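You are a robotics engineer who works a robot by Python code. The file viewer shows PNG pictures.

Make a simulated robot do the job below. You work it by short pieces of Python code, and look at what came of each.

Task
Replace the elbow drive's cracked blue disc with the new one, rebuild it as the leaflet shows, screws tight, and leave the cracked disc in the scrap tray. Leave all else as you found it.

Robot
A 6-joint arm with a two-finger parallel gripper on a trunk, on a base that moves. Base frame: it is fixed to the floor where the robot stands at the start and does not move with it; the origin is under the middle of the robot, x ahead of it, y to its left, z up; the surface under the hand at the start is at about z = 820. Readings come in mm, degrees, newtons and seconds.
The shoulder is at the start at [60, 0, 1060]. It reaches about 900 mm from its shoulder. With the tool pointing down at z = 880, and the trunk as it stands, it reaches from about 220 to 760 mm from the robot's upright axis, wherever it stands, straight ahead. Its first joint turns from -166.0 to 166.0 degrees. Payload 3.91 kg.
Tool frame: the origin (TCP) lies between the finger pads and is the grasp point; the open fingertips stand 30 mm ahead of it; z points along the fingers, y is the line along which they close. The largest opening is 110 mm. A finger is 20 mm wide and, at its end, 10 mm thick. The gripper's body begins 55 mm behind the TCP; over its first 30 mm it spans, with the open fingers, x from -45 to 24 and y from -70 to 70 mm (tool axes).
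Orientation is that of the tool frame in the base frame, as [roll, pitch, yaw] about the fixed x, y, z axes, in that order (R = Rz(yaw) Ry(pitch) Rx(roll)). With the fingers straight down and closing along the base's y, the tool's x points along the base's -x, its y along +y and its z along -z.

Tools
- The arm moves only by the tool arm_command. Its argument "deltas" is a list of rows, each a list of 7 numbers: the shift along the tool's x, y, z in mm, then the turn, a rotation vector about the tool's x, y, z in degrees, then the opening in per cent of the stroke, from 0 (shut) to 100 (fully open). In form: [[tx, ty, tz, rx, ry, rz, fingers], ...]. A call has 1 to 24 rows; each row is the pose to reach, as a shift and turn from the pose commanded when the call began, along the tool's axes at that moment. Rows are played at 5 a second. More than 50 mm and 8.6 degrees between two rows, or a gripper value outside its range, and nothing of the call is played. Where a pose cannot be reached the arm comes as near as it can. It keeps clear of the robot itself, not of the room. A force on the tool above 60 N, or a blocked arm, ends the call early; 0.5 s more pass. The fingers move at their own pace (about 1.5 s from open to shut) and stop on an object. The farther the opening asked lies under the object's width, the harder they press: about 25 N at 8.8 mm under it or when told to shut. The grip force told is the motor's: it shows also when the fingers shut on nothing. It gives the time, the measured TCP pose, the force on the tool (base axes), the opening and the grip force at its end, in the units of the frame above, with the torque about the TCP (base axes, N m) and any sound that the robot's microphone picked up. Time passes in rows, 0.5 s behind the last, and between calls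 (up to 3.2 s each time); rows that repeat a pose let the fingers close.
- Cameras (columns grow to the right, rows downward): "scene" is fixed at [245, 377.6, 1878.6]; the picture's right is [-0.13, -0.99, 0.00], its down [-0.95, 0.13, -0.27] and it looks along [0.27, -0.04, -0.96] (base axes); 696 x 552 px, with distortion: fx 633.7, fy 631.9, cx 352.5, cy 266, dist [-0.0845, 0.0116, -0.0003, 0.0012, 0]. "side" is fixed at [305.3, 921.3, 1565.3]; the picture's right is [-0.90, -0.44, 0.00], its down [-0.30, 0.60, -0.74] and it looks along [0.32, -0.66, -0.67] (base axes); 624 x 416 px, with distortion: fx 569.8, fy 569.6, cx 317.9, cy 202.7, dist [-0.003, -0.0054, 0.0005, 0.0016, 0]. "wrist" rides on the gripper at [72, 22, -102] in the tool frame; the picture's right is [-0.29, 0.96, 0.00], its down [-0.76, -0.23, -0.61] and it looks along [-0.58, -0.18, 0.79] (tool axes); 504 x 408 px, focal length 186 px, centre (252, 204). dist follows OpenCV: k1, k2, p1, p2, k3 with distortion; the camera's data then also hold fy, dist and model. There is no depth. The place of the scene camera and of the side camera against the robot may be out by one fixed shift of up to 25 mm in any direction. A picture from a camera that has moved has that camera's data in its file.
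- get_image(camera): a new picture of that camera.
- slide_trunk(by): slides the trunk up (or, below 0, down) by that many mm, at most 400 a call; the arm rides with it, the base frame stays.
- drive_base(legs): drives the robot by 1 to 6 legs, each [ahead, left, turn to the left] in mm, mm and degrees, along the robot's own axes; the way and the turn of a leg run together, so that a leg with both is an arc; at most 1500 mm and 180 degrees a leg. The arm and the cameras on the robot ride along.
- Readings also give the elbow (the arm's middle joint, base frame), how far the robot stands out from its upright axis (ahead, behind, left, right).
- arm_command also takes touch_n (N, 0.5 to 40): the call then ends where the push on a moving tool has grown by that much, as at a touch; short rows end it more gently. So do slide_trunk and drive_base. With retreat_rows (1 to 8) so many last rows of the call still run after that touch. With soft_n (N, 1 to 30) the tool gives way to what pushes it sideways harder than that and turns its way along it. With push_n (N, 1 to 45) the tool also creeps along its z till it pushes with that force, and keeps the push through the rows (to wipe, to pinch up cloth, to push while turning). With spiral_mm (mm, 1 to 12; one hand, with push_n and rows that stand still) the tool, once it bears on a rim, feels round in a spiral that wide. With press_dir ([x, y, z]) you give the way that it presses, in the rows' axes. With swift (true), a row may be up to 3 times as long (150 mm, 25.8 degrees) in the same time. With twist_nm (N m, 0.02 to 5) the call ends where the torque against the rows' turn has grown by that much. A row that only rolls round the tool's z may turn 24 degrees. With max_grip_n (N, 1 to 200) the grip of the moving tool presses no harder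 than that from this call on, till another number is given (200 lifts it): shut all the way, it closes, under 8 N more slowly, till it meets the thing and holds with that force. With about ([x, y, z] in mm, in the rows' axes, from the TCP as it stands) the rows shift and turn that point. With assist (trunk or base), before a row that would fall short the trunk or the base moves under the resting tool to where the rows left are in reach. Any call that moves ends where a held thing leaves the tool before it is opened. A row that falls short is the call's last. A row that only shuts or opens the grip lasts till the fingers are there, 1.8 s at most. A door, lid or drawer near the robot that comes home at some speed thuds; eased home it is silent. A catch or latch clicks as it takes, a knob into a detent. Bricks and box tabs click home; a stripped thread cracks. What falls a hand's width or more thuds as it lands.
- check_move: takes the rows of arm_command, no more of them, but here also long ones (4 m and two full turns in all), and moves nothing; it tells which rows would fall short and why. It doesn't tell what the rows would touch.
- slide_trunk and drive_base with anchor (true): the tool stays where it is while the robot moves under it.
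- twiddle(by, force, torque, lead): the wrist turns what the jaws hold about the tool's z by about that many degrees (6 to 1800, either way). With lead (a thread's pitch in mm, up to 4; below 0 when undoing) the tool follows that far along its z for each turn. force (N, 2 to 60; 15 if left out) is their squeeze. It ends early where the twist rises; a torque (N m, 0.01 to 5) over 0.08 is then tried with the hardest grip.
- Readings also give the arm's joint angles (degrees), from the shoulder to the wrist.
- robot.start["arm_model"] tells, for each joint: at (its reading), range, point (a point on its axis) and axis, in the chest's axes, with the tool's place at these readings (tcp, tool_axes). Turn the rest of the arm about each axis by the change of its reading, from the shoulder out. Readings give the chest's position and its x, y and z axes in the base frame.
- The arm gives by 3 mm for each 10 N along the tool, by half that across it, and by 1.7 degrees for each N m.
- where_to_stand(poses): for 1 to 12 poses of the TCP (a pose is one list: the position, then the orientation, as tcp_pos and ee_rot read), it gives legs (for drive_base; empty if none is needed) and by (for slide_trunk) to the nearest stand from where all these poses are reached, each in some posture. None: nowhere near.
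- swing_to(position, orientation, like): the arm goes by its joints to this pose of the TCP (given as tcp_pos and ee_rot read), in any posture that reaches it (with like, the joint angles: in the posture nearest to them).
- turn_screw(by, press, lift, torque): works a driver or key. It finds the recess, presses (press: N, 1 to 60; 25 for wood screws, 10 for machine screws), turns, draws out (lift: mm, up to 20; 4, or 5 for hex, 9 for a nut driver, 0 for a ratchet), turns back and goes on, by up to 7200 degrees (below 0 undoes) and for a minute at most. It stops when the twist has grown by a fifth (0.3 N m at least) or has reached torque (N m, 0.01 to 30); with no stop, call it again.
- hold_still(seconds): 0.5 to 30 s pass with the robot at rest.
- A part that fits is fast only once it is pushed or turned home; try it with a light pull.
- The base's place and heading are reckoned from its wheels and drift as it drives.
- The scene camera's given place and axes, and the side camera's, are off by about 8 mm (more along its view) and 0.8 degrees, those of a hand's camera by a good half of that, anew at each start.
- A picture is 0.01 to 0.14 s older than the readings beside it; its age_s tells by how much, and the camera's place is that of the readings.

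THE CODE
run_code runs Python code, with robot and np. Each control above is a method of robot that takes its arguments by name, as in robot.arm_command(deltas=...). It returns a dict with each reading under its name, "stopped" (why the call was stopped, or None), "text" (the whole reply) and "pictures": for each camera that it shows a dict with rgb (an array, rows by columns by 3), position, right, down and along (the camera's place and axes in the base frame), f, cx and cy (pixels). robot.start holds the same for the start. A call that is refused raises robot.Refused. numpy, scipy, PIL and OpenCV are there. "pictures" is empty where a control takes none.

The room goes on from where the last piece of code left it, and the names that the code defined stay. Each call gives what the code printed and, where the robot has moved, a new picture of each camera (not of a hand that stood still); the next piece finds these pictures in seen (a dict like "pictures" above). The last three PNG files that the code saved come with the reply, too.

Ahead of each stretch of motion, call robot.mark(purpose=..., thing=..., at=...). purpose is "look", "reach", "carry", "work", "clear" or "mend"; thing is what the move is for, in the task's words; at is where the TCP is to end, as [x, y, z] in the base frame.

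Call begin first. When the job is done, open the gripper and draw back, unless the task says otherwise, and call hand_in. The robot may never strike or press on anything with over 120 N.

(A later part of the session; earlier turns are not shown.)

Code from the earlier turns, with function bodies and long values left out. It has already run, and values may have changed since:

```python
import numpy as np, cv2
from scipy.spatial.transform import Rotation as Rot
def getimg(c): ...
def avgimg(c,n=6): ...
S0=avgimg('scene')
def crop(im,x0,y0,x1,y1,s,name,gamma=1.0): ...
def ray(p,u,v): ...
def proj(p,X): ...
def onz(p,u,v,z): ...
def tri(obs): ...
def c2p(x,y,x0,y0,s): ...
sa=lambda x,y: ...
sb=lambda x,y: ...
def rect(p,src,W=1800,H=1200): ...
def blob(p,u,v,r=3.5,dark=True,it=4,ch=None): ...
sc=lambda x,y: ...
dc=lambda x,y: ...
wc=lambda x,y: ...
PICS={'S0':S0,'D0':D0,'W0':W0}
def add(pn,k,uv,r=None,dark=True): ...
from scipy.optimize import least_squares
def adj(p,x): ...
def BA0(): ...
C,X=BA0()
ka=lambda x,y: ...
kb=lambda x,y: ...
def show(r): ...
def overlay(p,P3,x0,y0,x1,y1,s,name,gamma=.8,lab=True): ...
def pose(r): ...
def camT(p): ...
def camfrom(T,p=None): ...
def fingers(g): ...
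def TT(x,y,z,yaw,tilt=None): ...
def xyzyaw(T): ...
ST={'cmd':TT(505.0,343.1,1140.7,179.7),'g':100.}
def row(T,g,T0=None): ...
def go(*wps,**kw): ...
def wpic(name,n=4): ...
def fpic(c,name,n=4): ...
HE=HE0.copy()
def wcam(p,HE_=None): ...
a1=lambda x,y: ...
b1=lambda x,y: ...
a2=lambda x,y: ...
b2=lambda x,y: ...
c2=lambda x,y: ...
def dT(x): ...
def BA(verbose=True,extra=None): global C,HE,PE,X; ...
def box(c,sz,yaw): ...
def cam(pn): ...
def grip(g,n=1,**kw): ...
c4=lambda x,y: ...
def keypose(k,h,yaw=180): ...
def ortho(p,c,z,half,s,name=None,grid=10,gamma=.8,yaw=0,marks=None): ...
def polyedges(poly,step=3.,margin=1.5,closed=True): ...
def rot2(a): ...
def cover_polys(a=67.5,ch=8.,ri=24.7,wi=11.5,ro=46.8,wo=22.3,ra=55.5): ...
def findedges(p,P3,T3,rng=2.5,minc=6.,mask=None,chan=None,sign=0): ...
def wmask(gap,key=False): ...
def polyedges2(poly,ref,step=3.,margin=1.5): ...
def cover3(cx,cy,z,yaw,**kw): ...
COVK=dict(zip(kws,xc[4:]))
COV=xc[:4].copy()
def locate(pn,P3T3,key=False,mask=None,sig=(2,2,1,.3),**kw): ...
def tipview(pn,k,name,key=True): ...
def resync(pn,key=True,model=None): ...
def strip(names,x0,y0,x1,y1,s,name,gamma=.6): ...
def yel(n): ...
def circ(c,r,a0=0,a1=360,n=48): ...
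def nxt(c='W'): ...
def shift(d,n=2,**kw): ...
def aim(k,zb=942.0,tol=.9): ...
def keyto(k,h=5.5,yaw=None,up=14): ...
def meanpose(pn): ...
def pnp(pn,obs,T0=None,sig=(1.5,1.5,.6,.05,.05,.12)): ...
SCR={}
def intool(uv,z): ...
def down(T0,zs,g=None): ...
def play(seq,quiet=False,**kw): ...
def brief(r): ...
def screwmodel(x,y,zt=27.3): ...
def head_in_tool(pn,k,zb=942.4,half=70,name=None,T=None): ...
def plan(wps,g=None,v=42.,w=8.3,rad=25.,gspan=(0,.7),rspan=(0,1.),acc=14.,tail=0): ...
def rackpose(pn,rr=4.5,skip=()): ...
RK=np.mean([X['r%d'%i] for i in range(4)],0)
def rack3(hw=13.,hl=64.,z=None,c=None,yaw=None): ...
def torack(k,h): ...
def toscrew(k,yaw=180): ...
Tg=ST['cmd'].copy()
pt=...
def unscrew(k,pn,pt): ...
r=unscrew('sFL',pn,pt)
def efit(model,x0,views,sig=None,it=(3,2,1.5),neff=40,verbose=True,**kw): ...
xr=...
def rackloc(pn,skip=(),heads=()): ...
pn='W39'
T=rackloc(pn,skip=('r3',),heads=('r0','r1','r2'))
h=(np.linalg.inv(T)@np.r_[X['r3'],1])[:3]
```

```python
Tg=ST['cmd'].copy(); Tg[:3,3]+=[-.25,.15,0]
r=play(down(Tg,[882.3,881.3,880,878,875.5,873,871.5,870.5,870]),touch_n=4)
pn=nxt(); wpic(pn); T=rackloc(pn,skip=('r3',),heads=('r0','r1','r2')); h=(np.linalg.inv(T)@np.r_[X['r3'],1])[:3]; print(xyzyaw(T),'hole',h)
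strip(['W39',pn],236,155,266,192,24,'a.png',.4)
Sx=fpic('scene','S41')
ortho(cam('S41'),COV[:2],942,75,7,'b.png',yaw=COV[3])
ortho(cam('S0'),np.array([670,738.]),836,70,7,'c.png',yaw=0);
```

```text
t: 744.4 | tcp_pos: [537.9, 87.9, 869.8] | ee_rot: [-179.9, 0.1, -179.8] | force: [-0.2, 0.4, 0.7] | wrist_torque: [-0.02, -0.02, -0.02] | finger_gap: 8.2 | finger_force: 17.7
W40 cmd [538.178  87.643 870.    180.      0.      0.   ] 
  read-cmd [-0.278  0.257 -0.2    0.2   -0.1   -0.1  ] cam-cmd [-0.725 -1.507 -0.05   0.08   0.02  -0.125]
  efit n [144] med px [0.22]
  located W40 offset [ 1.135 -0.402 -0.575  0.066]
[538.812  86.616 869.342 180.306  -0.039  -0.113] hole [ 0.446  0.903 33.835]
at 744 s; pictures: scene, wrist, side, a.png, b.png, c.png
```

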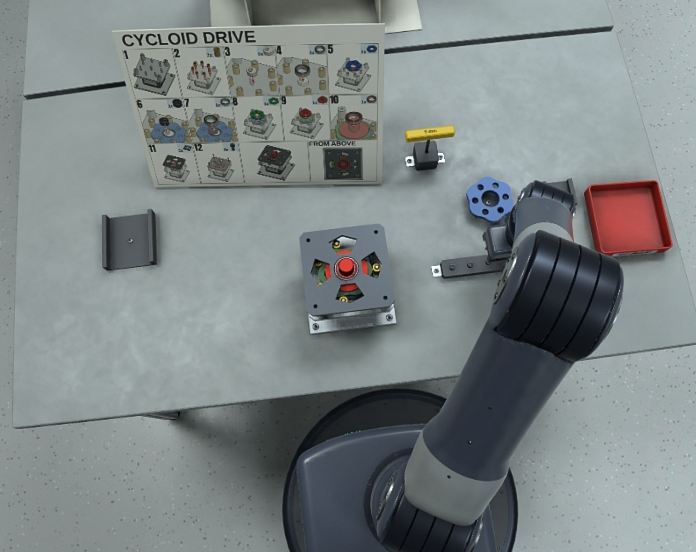

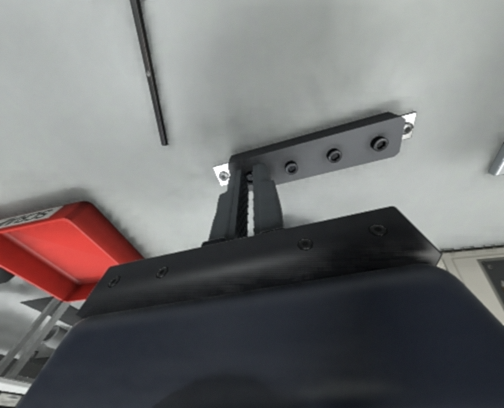

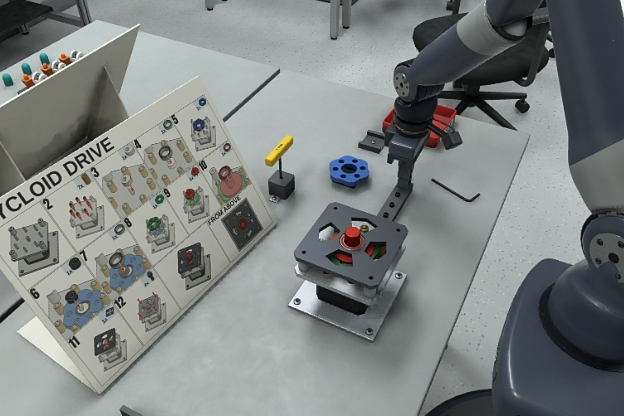

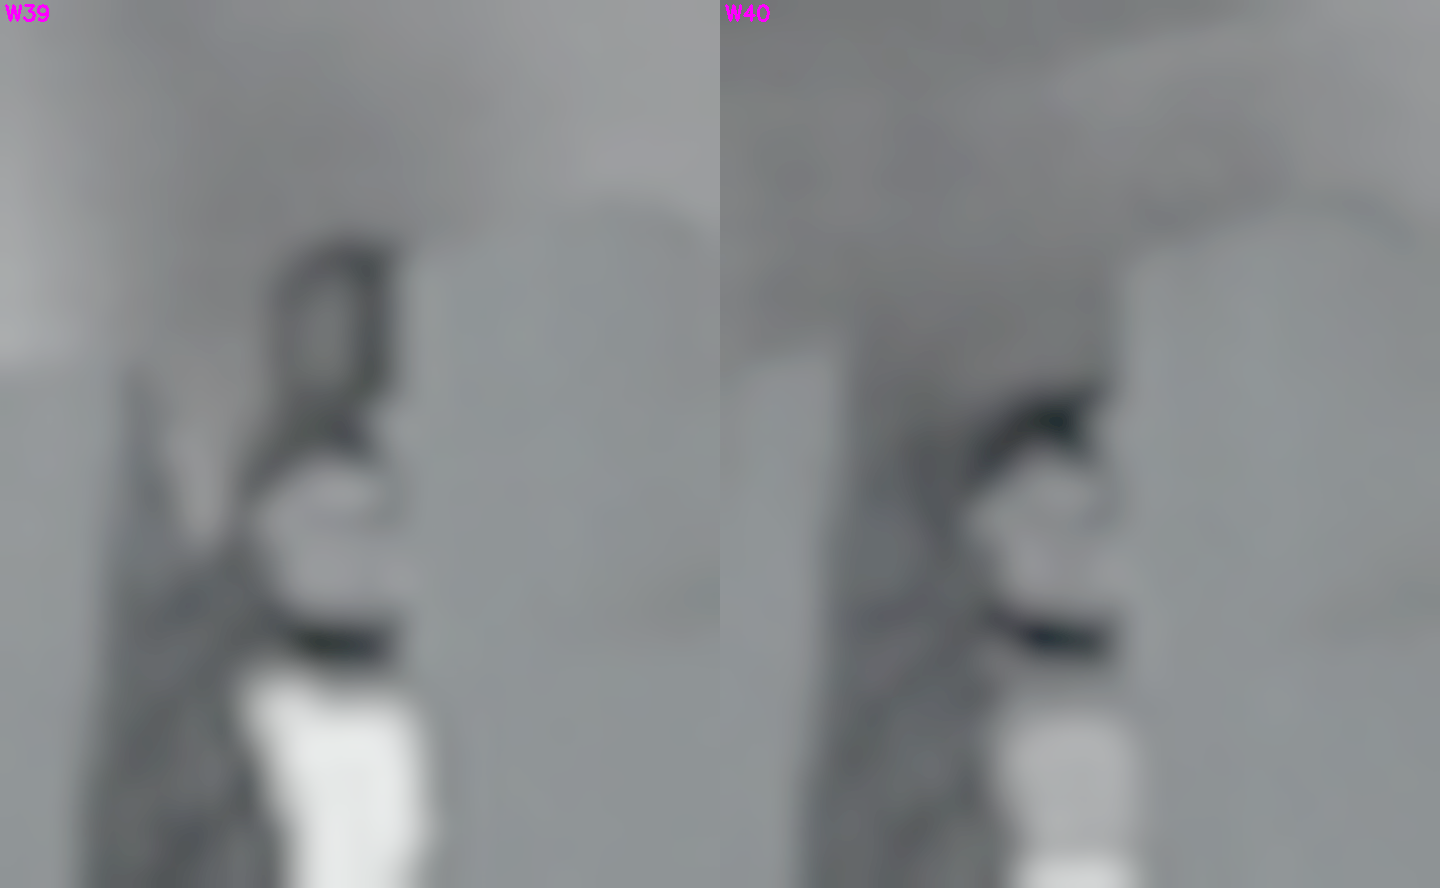

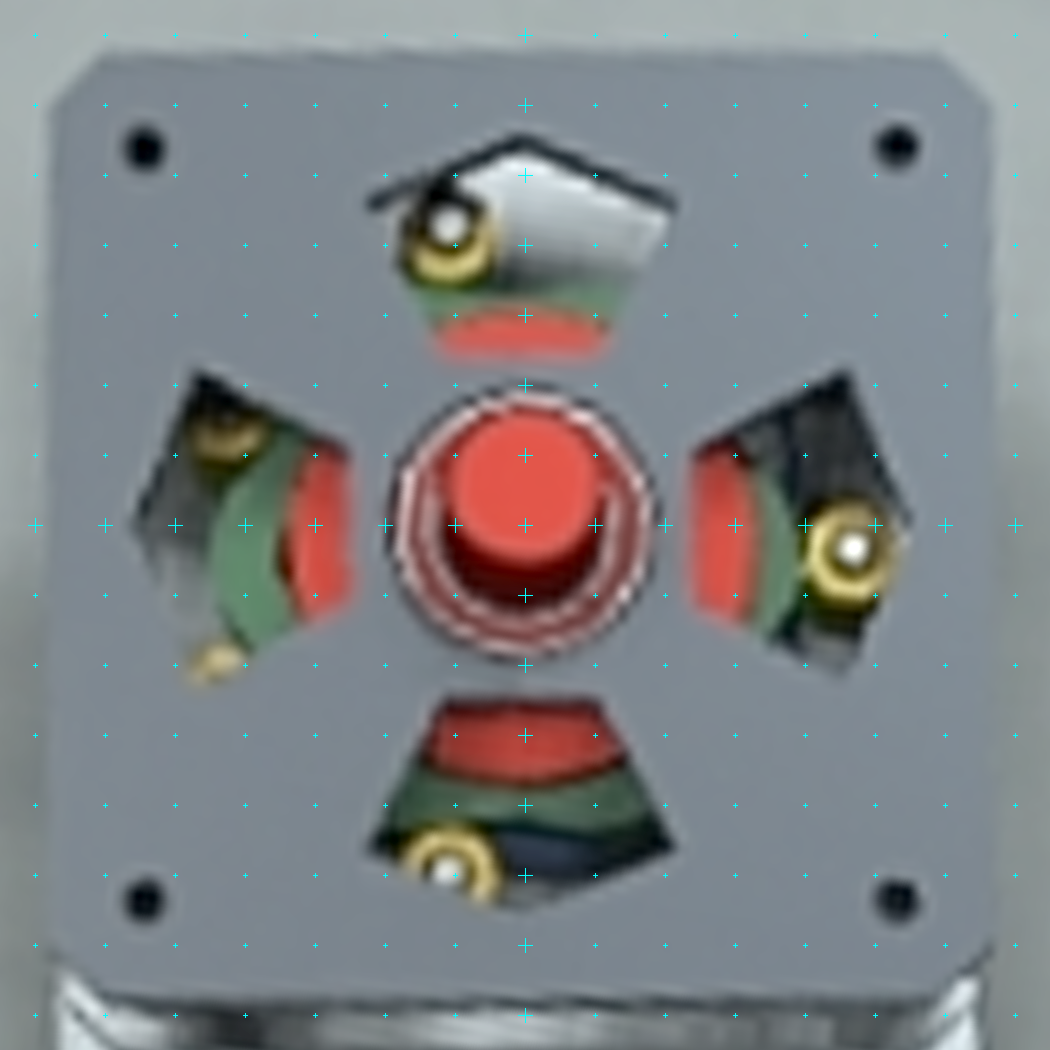

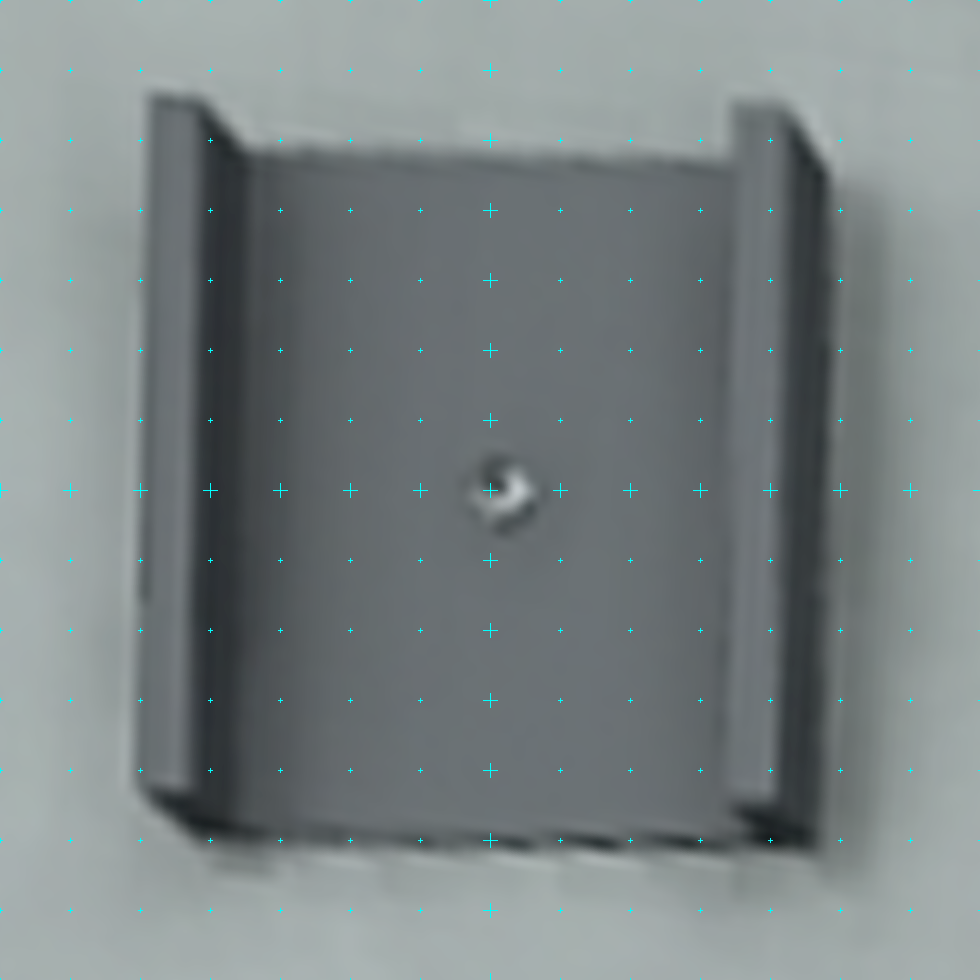

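```python
robot.mark(purpose='clear',thing='cover screw in the rack',at=[*X['r3'][:2],900])
r=grip(15)
ST['cmd'][:3,3]=(ST['cmd'][:3,3]+T[:3,3])/2
robot.mark(purpose='reach',thing='cover, by its windows',at=[*COV[:2],965.3])
a=ST['cmd'].copy(); a[2,3]=975
r=go(a,TT(534,250,1008,0),TT(*COV[:2],1008,0),TT(*COV[:2],978,180+COV[3]),g=55,gspan=(.15,.6),rad=22,acc=10)
pn=nxt(); p=wpic(pn)
def loc(pn,model,**kw):
    p=PICS[pn]; c0=p['cmd'].copy(); p['cmd']=meanpose(pn)
    T=locate(pn,model,**kw); p['cmd']=c0; p['T']=T; print('  actual',xyzyaw(T),'minus cmd',xyzyaw(T)-xyzyaw(c0)); return T
def coverlines(c): return {'c%d'%i:np.c_[np.vstack([pl,pl[:1]])@rot2(c[3]).T+c[:2],np.full(len(pl)+1,c[2])] for i,pl in enumerate(cover_polys(**COVK))}
T=loc(pn,cover3(*COV,**COVK),it=(4,3,2,1.2))
overlay(cam(pn),coverlines(COV),130,60,390,260,6,'a.png',.7)
# the cover rest
print(tri([(cam('S0'),*blob(S0,130.3,240.5,2.5,dark=False)),(cam('W1'),*blob(PICS['W1'],451,129,2.5,dark=False)),(cam('W15'),*blob(PICS['W15'],396.5,191,2.5,dark=False))]))
ortho(cam('W1'),np.array([672,738.]),842,70,6,'b.png',yaw=0);ortho(cam('S0'),np.array([672,738.]),842,70,6,'c.png',yaw=0);
```

```text
t: 745.0 | tcp_pos: [540.1, 87.8, 868.7] | ee_rot: [-179.9, 0.0, -179.8] | force: [-0.7, -0.1, 0.6] | mean force: [-0.18, -0.11, -0.13] | wrist_torque: [0.0, -0.02, 0.01] | finger_gap: 16.8 | finger_force: 0.1
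t: 748.2 | tcp_pos: [532.5, 366.5, 978.3] | ee_rot: [179.8, 0.2, 179.2] | force: [-0.3, -0.7, 0.1] | wrist_torque: [0.01, 0.0, -0.04] | finger_gap: 60.1 | finger_force: 0.1
W41 cmd [532.292 364.756 978.    178.992   0.     -0.   ] 
  read-cmd [ 0.208  1.744  0.3    0.208  0.197 -0.203] cam-cmd [-0.641  0.533  0.018  0.061  0.098 -0.126]
  efit n [209] med px [0.18]
  located W41 offset [-0.048 -0.807  0.888 -0.13 ]
  actual [532.028 365.087 979.048 179.097   0.148  -0.165] minus cmd [-0.264  0.331  1.048  0.104  0.148 -0.165]
(array([671.625, 737.16 , 829.291]), [0.58, 0.96, 0.42])
at 748 s; pictures: scene, wrist, side, a.png, b.png, c.png
```

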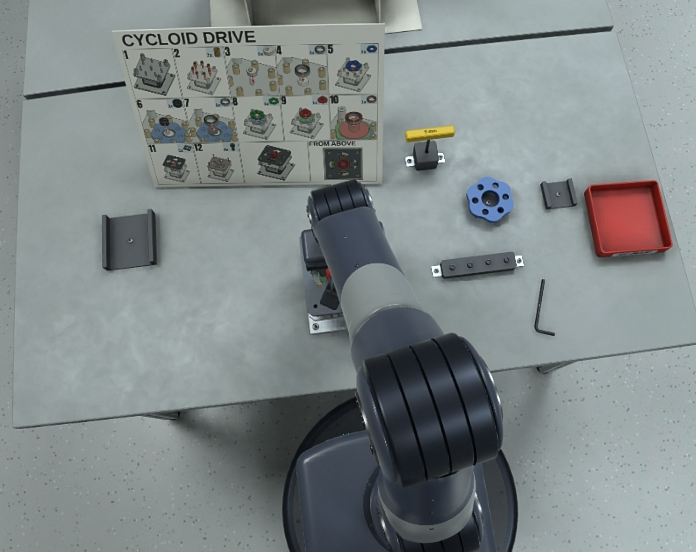

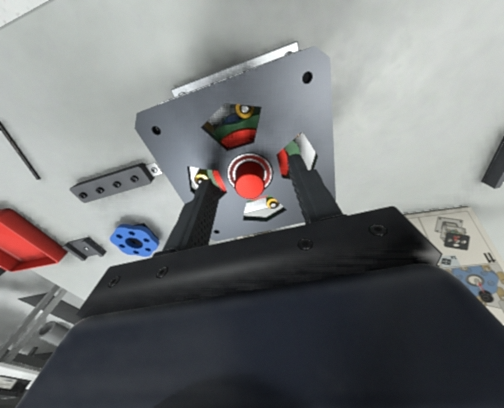

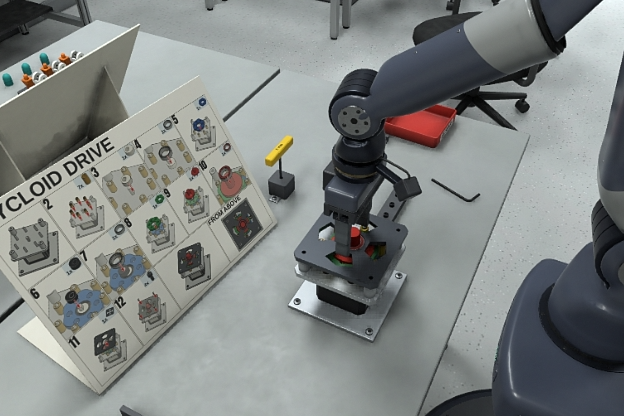

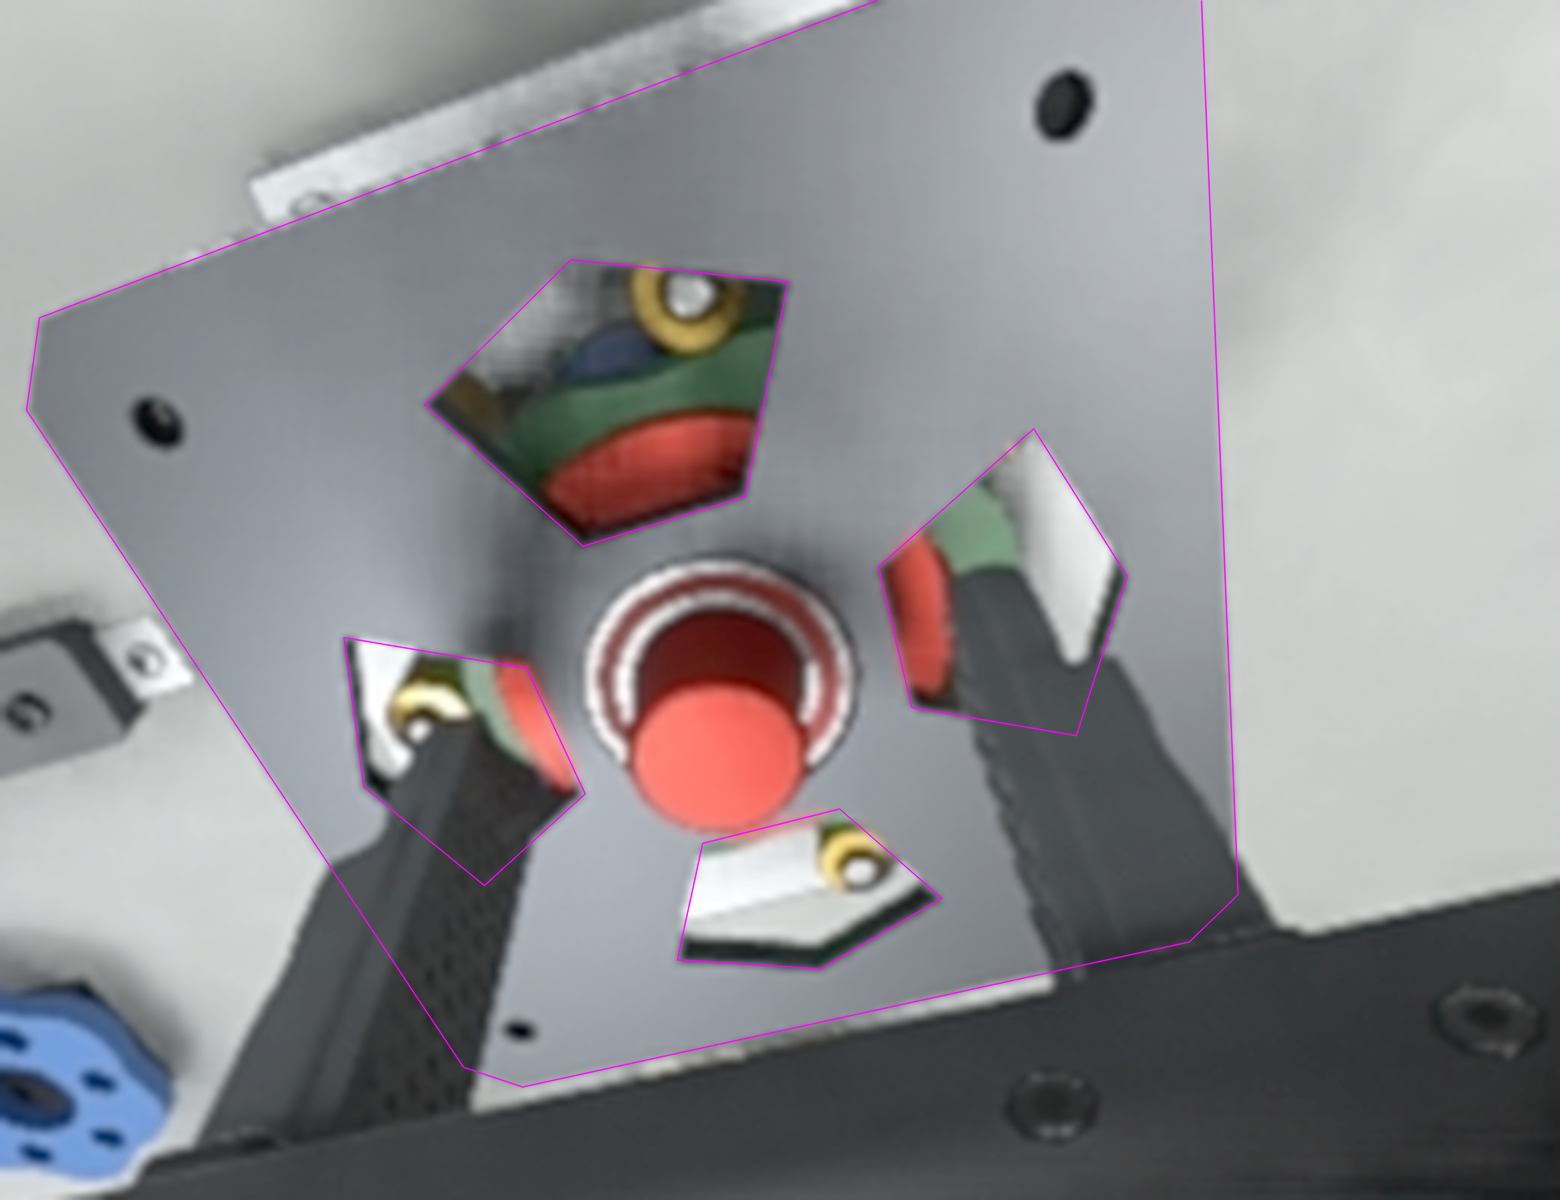

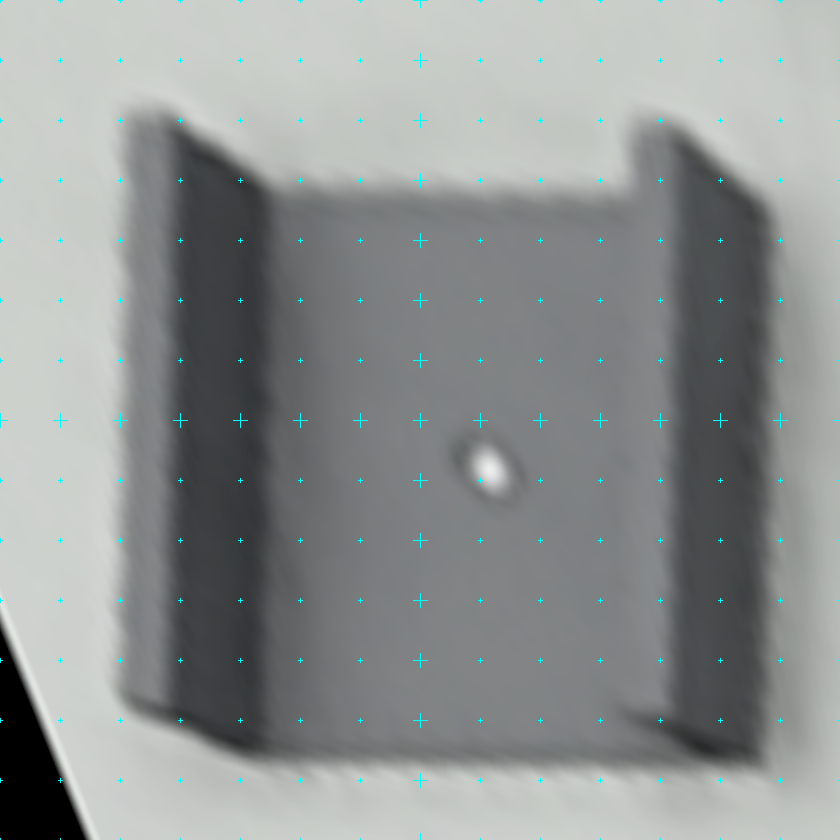

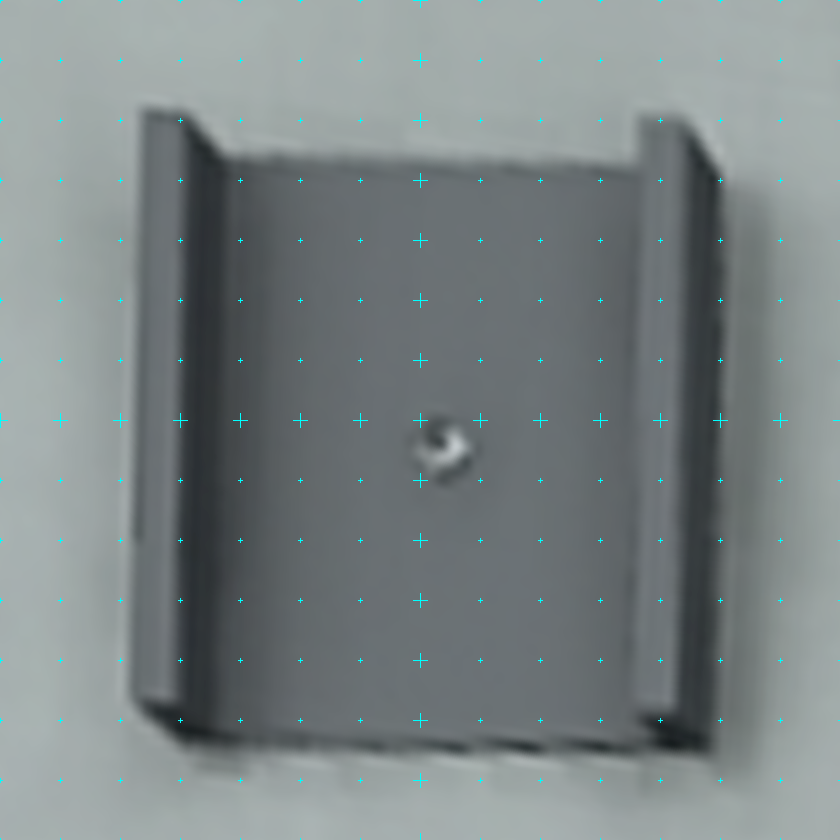

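```python
Tg=ST['cmd'].copy(); Tg[:2,3]+=[.1,-.1]
dz=1.0
r=play(down(Tg,np.array([975,971,968,966.3,965.4])-dz,g=53),touch_n=5)
if not r['stopped']:
    r=grip(0,2,max_grip_n=200)
    pn=nxt(); wpic(pn); T=loc(pn,cover3(*COV,**COVK),it=(3,2,1.2)); print(pn)
```

```text
t: 749.7 | tcp_pos: [532.8, 365.6, 964.9] | ee_rot: [179.9, 0.1, 179.2] | force: [-0.8, 1.2, -0.3] | wrist_torque: [-0.01, -0.02, 0.04] | finger_gap: 58.2 | finger_force: 0.1
t: 750.9 | tcp_pos: [532.9, 365.3, 964.6] | ee_rot: [179.9, 0.1, 179.2] | force: [-1.3, 1.1, -0.3] | mean force: [-0.03, -0.04, 0.14] | wrist_torque: [-0.02, -0.03, 0.01] | finger_gap: 48.8 | finger_force: 24.8
W42 cmd [532.392 364.656 964.4   178.992   0.     -0.   ] 
  read-cmd [ 0.508  0.644  0.2    0.208  0.099 -0.101] cam-cmd [-0.591 -0.431 -0.266  0.096  0.094  0.023]
  efit n [185] med px [0.15]
  located W42 offset [-0.002 -0.378  0.163 -0.14 ]
  actual [532.348 364.384 964.53  179.104   0.096  -0.039] minus cmd [-0.044 -0.272  0.13   0.111  0.096 -0.039]
W42
at 751 s; pictures: scene, wrist, side
```

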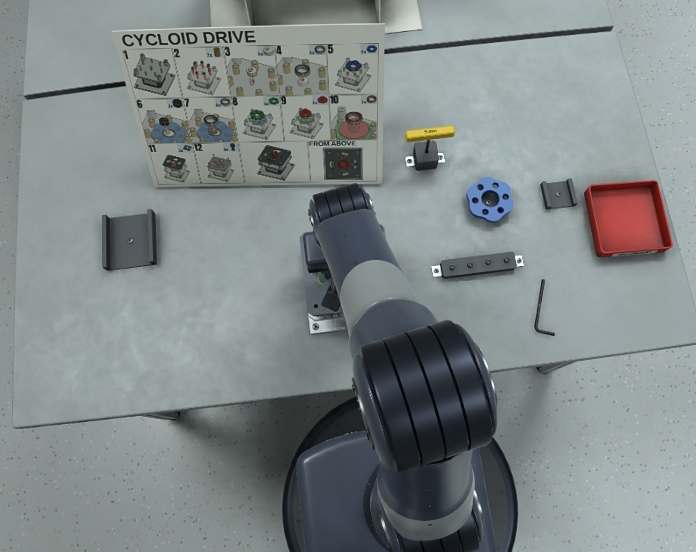

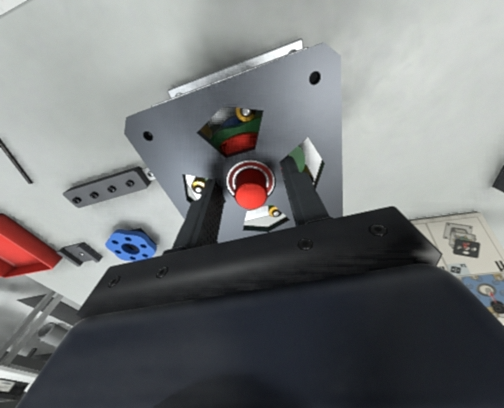

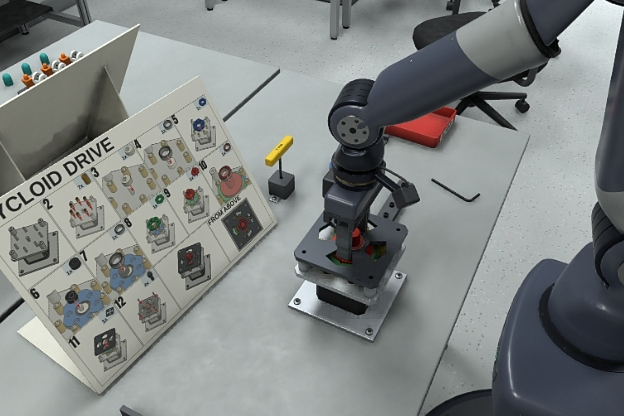

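```python
REF={'cover':PICS['W42']['T'].copy()}
robot.mark(purpose='carry',thing='cover to its rest',at=[672.5,739,873.5])
T0=ST['cmd'].copy()
r=play(down(T0,[965.6,967.5,970,973,977,982]),touch_n=12)
pn=nxt(); wpic(pn); dn=nxt('D'); fpic('side',dn); print(pn,dn)
strip(['W42',pn],190,90,330,240,6,'a.png',.7); crop(PICS[dn]['rgb'],280,180,420,320,8,'b.png',.7)
```

```text
t: 752.5 | tcp_pos: [533.0, 365.1, 983.3] | ee_rot: [180.0, 0.0, 179.3] | force: [-0.6, -0.4, -2.3] | wrist_torque: [0.0, 0.03, 0.02] | finger_gap: 48.8 | finger_force: 25.2
W43 cmd [532.392 364.656 982.    178.992   0.     -0.   ] 
  read-cmd [0.608 0.444 1.3   0.308 0.    0.   ] cam-cmd [-0.157 -0.295  1.095  0.145 -0.032  0.014]
W43 D44
at 753 s; pictures: scene, wrist, side, a.png, b.png
```

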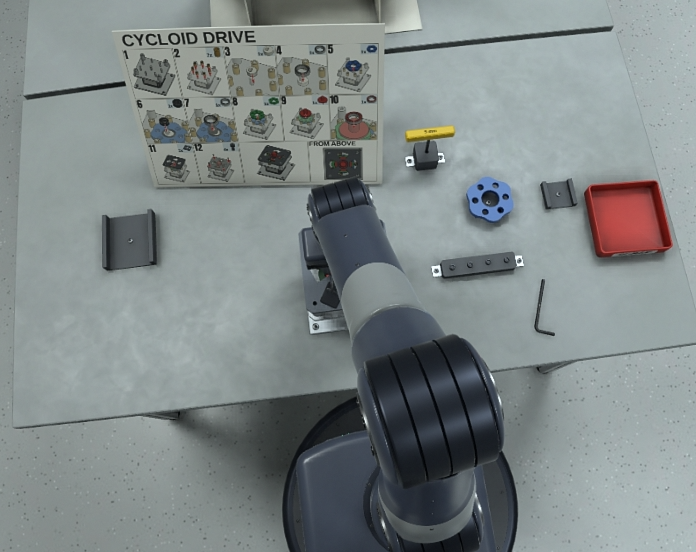

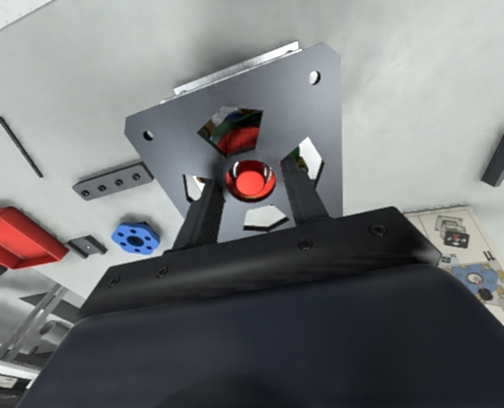

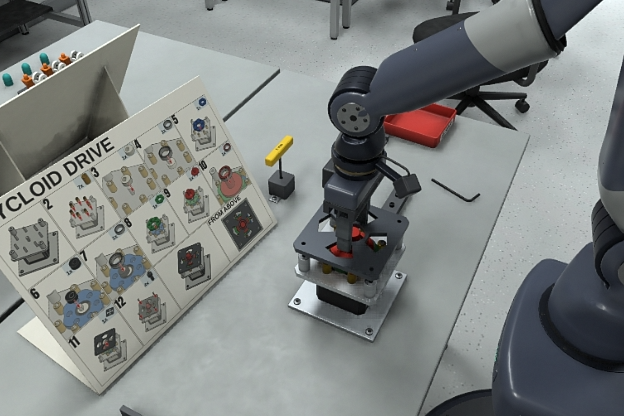

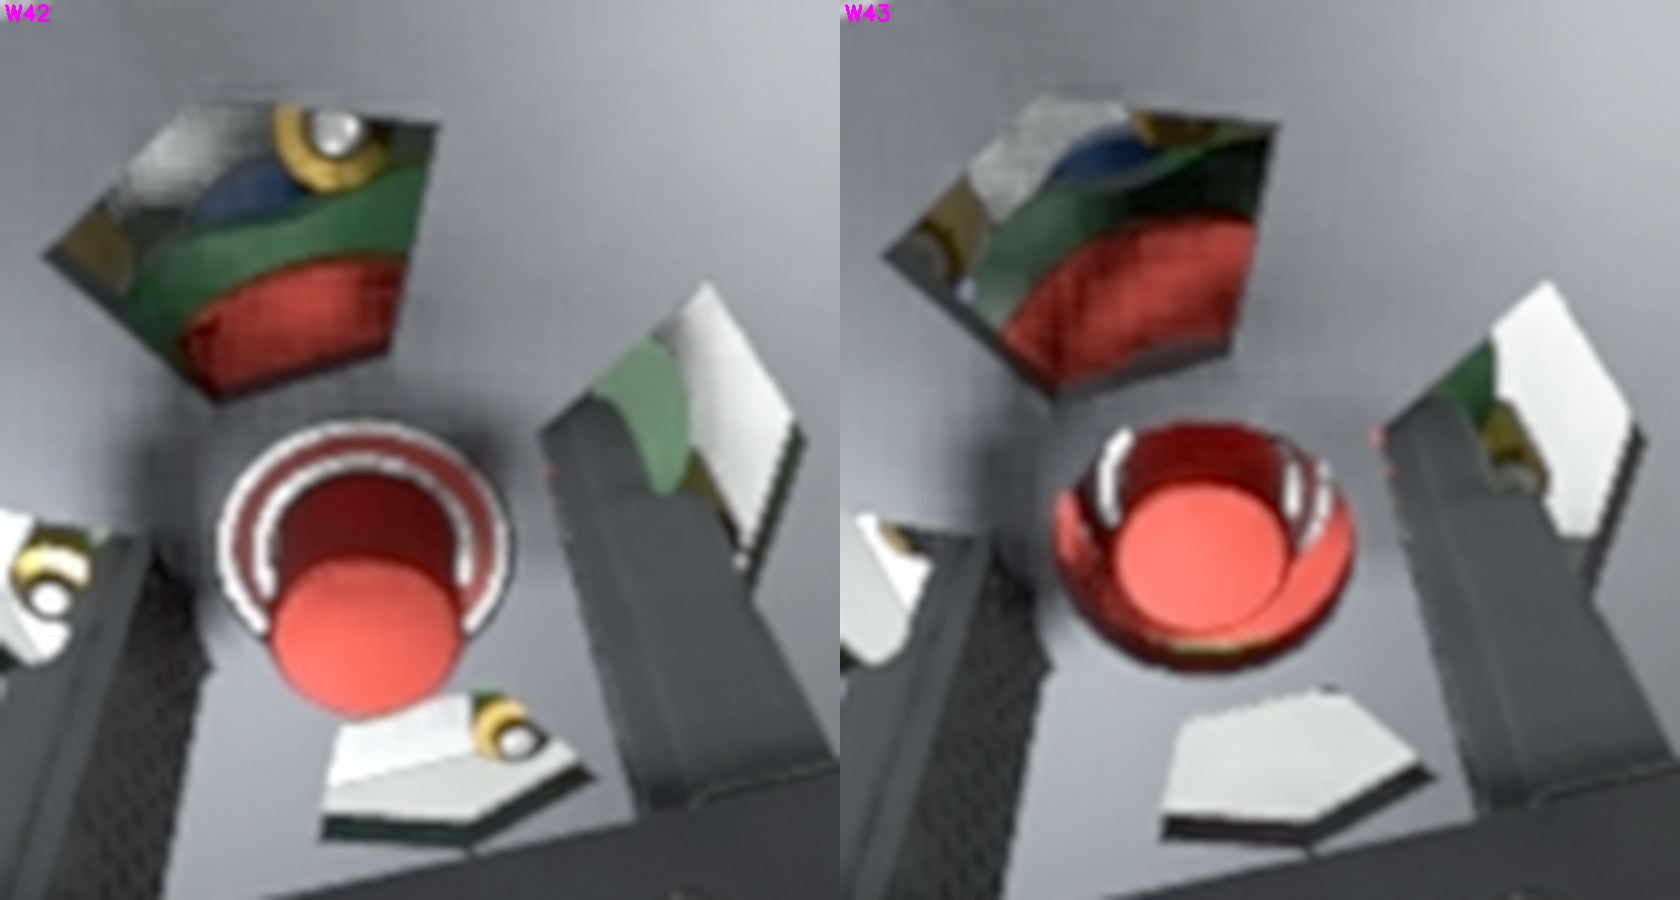

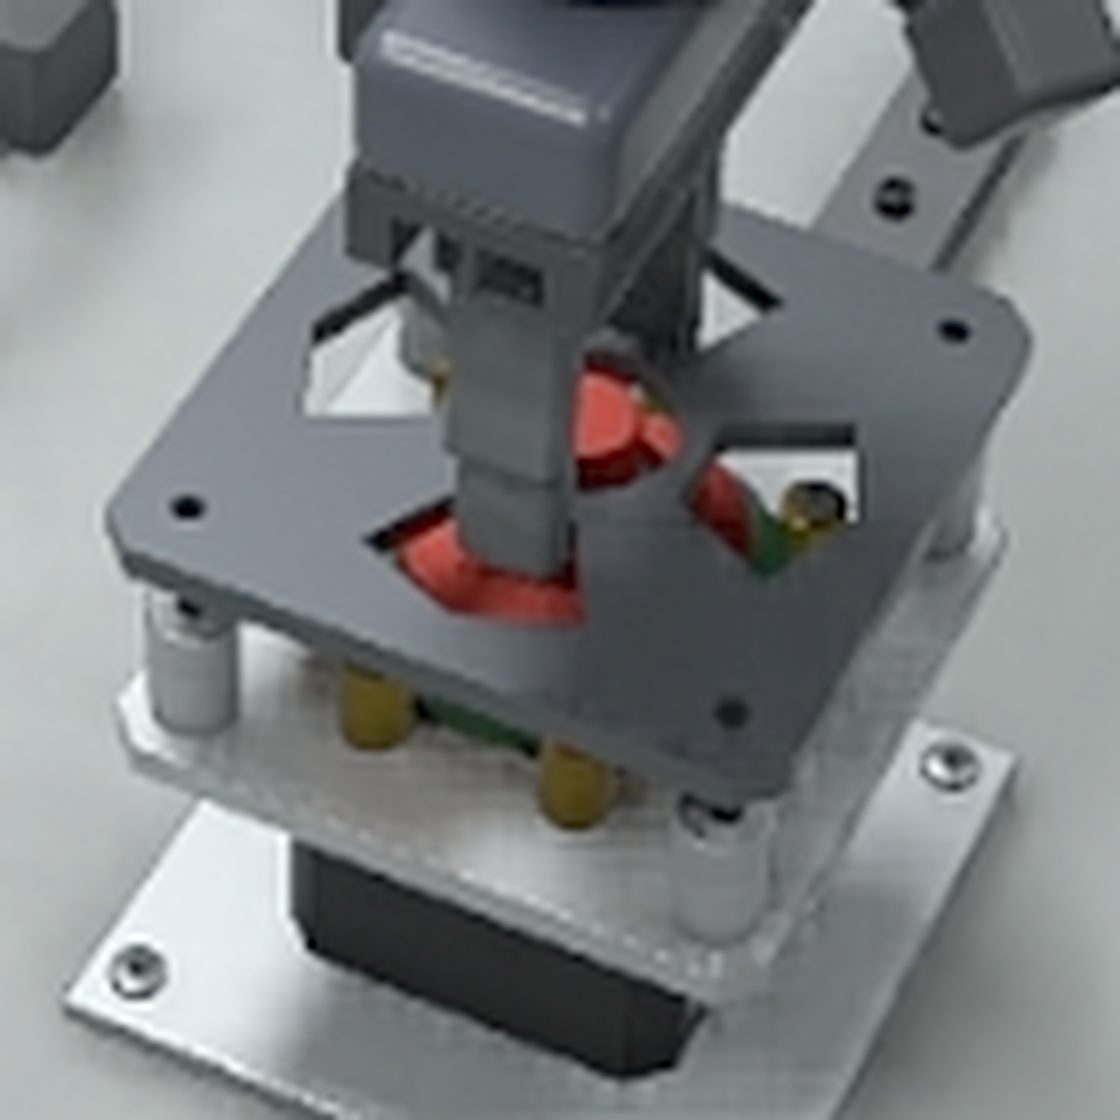

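```python
RESTC=np.array([672.5,739.])
yaw=180+COV[3]
r=go(TT(*T0[:2,3],1015,0),TT(610,600,1005,0),TT(*RESTC,940,0),TT(*RESTC,884,yaw),rad=22,acc=9,v=38)
pn=nxt(); wpic(pn); sn=nxt('S'); fpic('scene',sn); print(pn,sn)
r=play(down(ST['cmd'],[881,878,876,874,872,870,868,866]),touch_n=4)
```

```text
t: 756.8 | tcp_pos: [673.3, 740.0, 884.8] | ee_rot: [179.9, -0.1, 179.2] | force: [-0.3, -0.3, -2.6] | wrist_torque: [0.0, 0.03, -0.01] | finger_gap: 48.8 | finger_force: 24.9
W45 cmd [672.5   739.    884.    178.992   0.     -0.   ] 
  read-cmd [0.8   1.    0.8   0.208 0.101 0.099] cam-cmd [ 0.286 -0.483  2.373  0.158  0.102 -0.011]
W45 S46
t: 758.9 | tcp_pos: [672.0, 739.6, 871.5] | ee_rot: [179.9, -0.1, 179.3] | force: [1.2, 0.3, -2.0] | wrist_torque: [-0.01, 0.01, 0.0] | finger_gap: 48.8 | finger_force: 25.2 | stopped in row 8: the force on the tool changed by as much as was asked; the commanded pose now lies on the row's line, as far along as the tool got
at 759 s; pictures: scene, wrist, side
```

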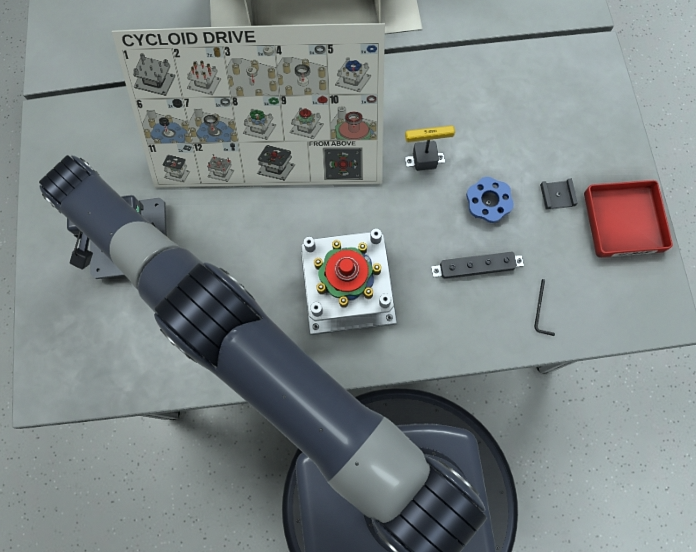

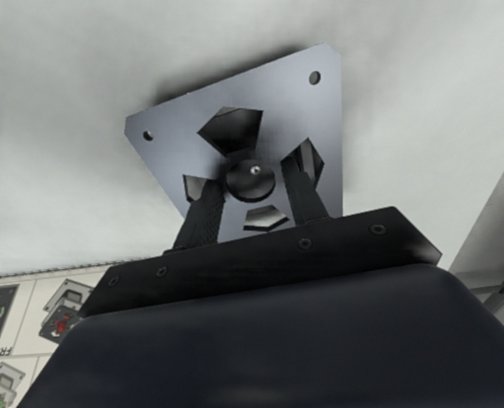

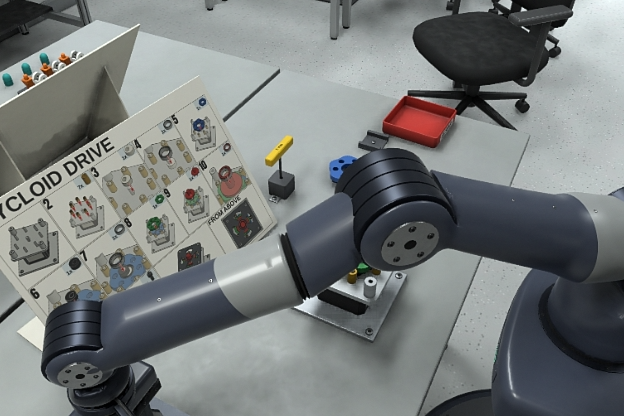

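```python
REF['coverrest']=ST['cmd'].copy(); print(xyzyaw(ST['cmd']))
wpic('W47'); fpic('scene','S47',8)
ortho(cam('S47'),COV[:2],928,70,9,'a.png',yaw=COV[3])
crop(PICS['S47']['rgb'],295,220,405,335,11,'b.png',.8)
```

```text
[672.5   739.    871.5   178.992   0.     -0.   ]
W47 cmd [672.5   739.    871.5   178.992   0.     -0.   ] 
  read-cmd [-0.5    0.6    0.     0.308  0.101  0.099] cam-cmd [-0.025  0.129  1.508  0.156 -0.002 -0.005]
at 759 s; pictures: a.png, b.png
```

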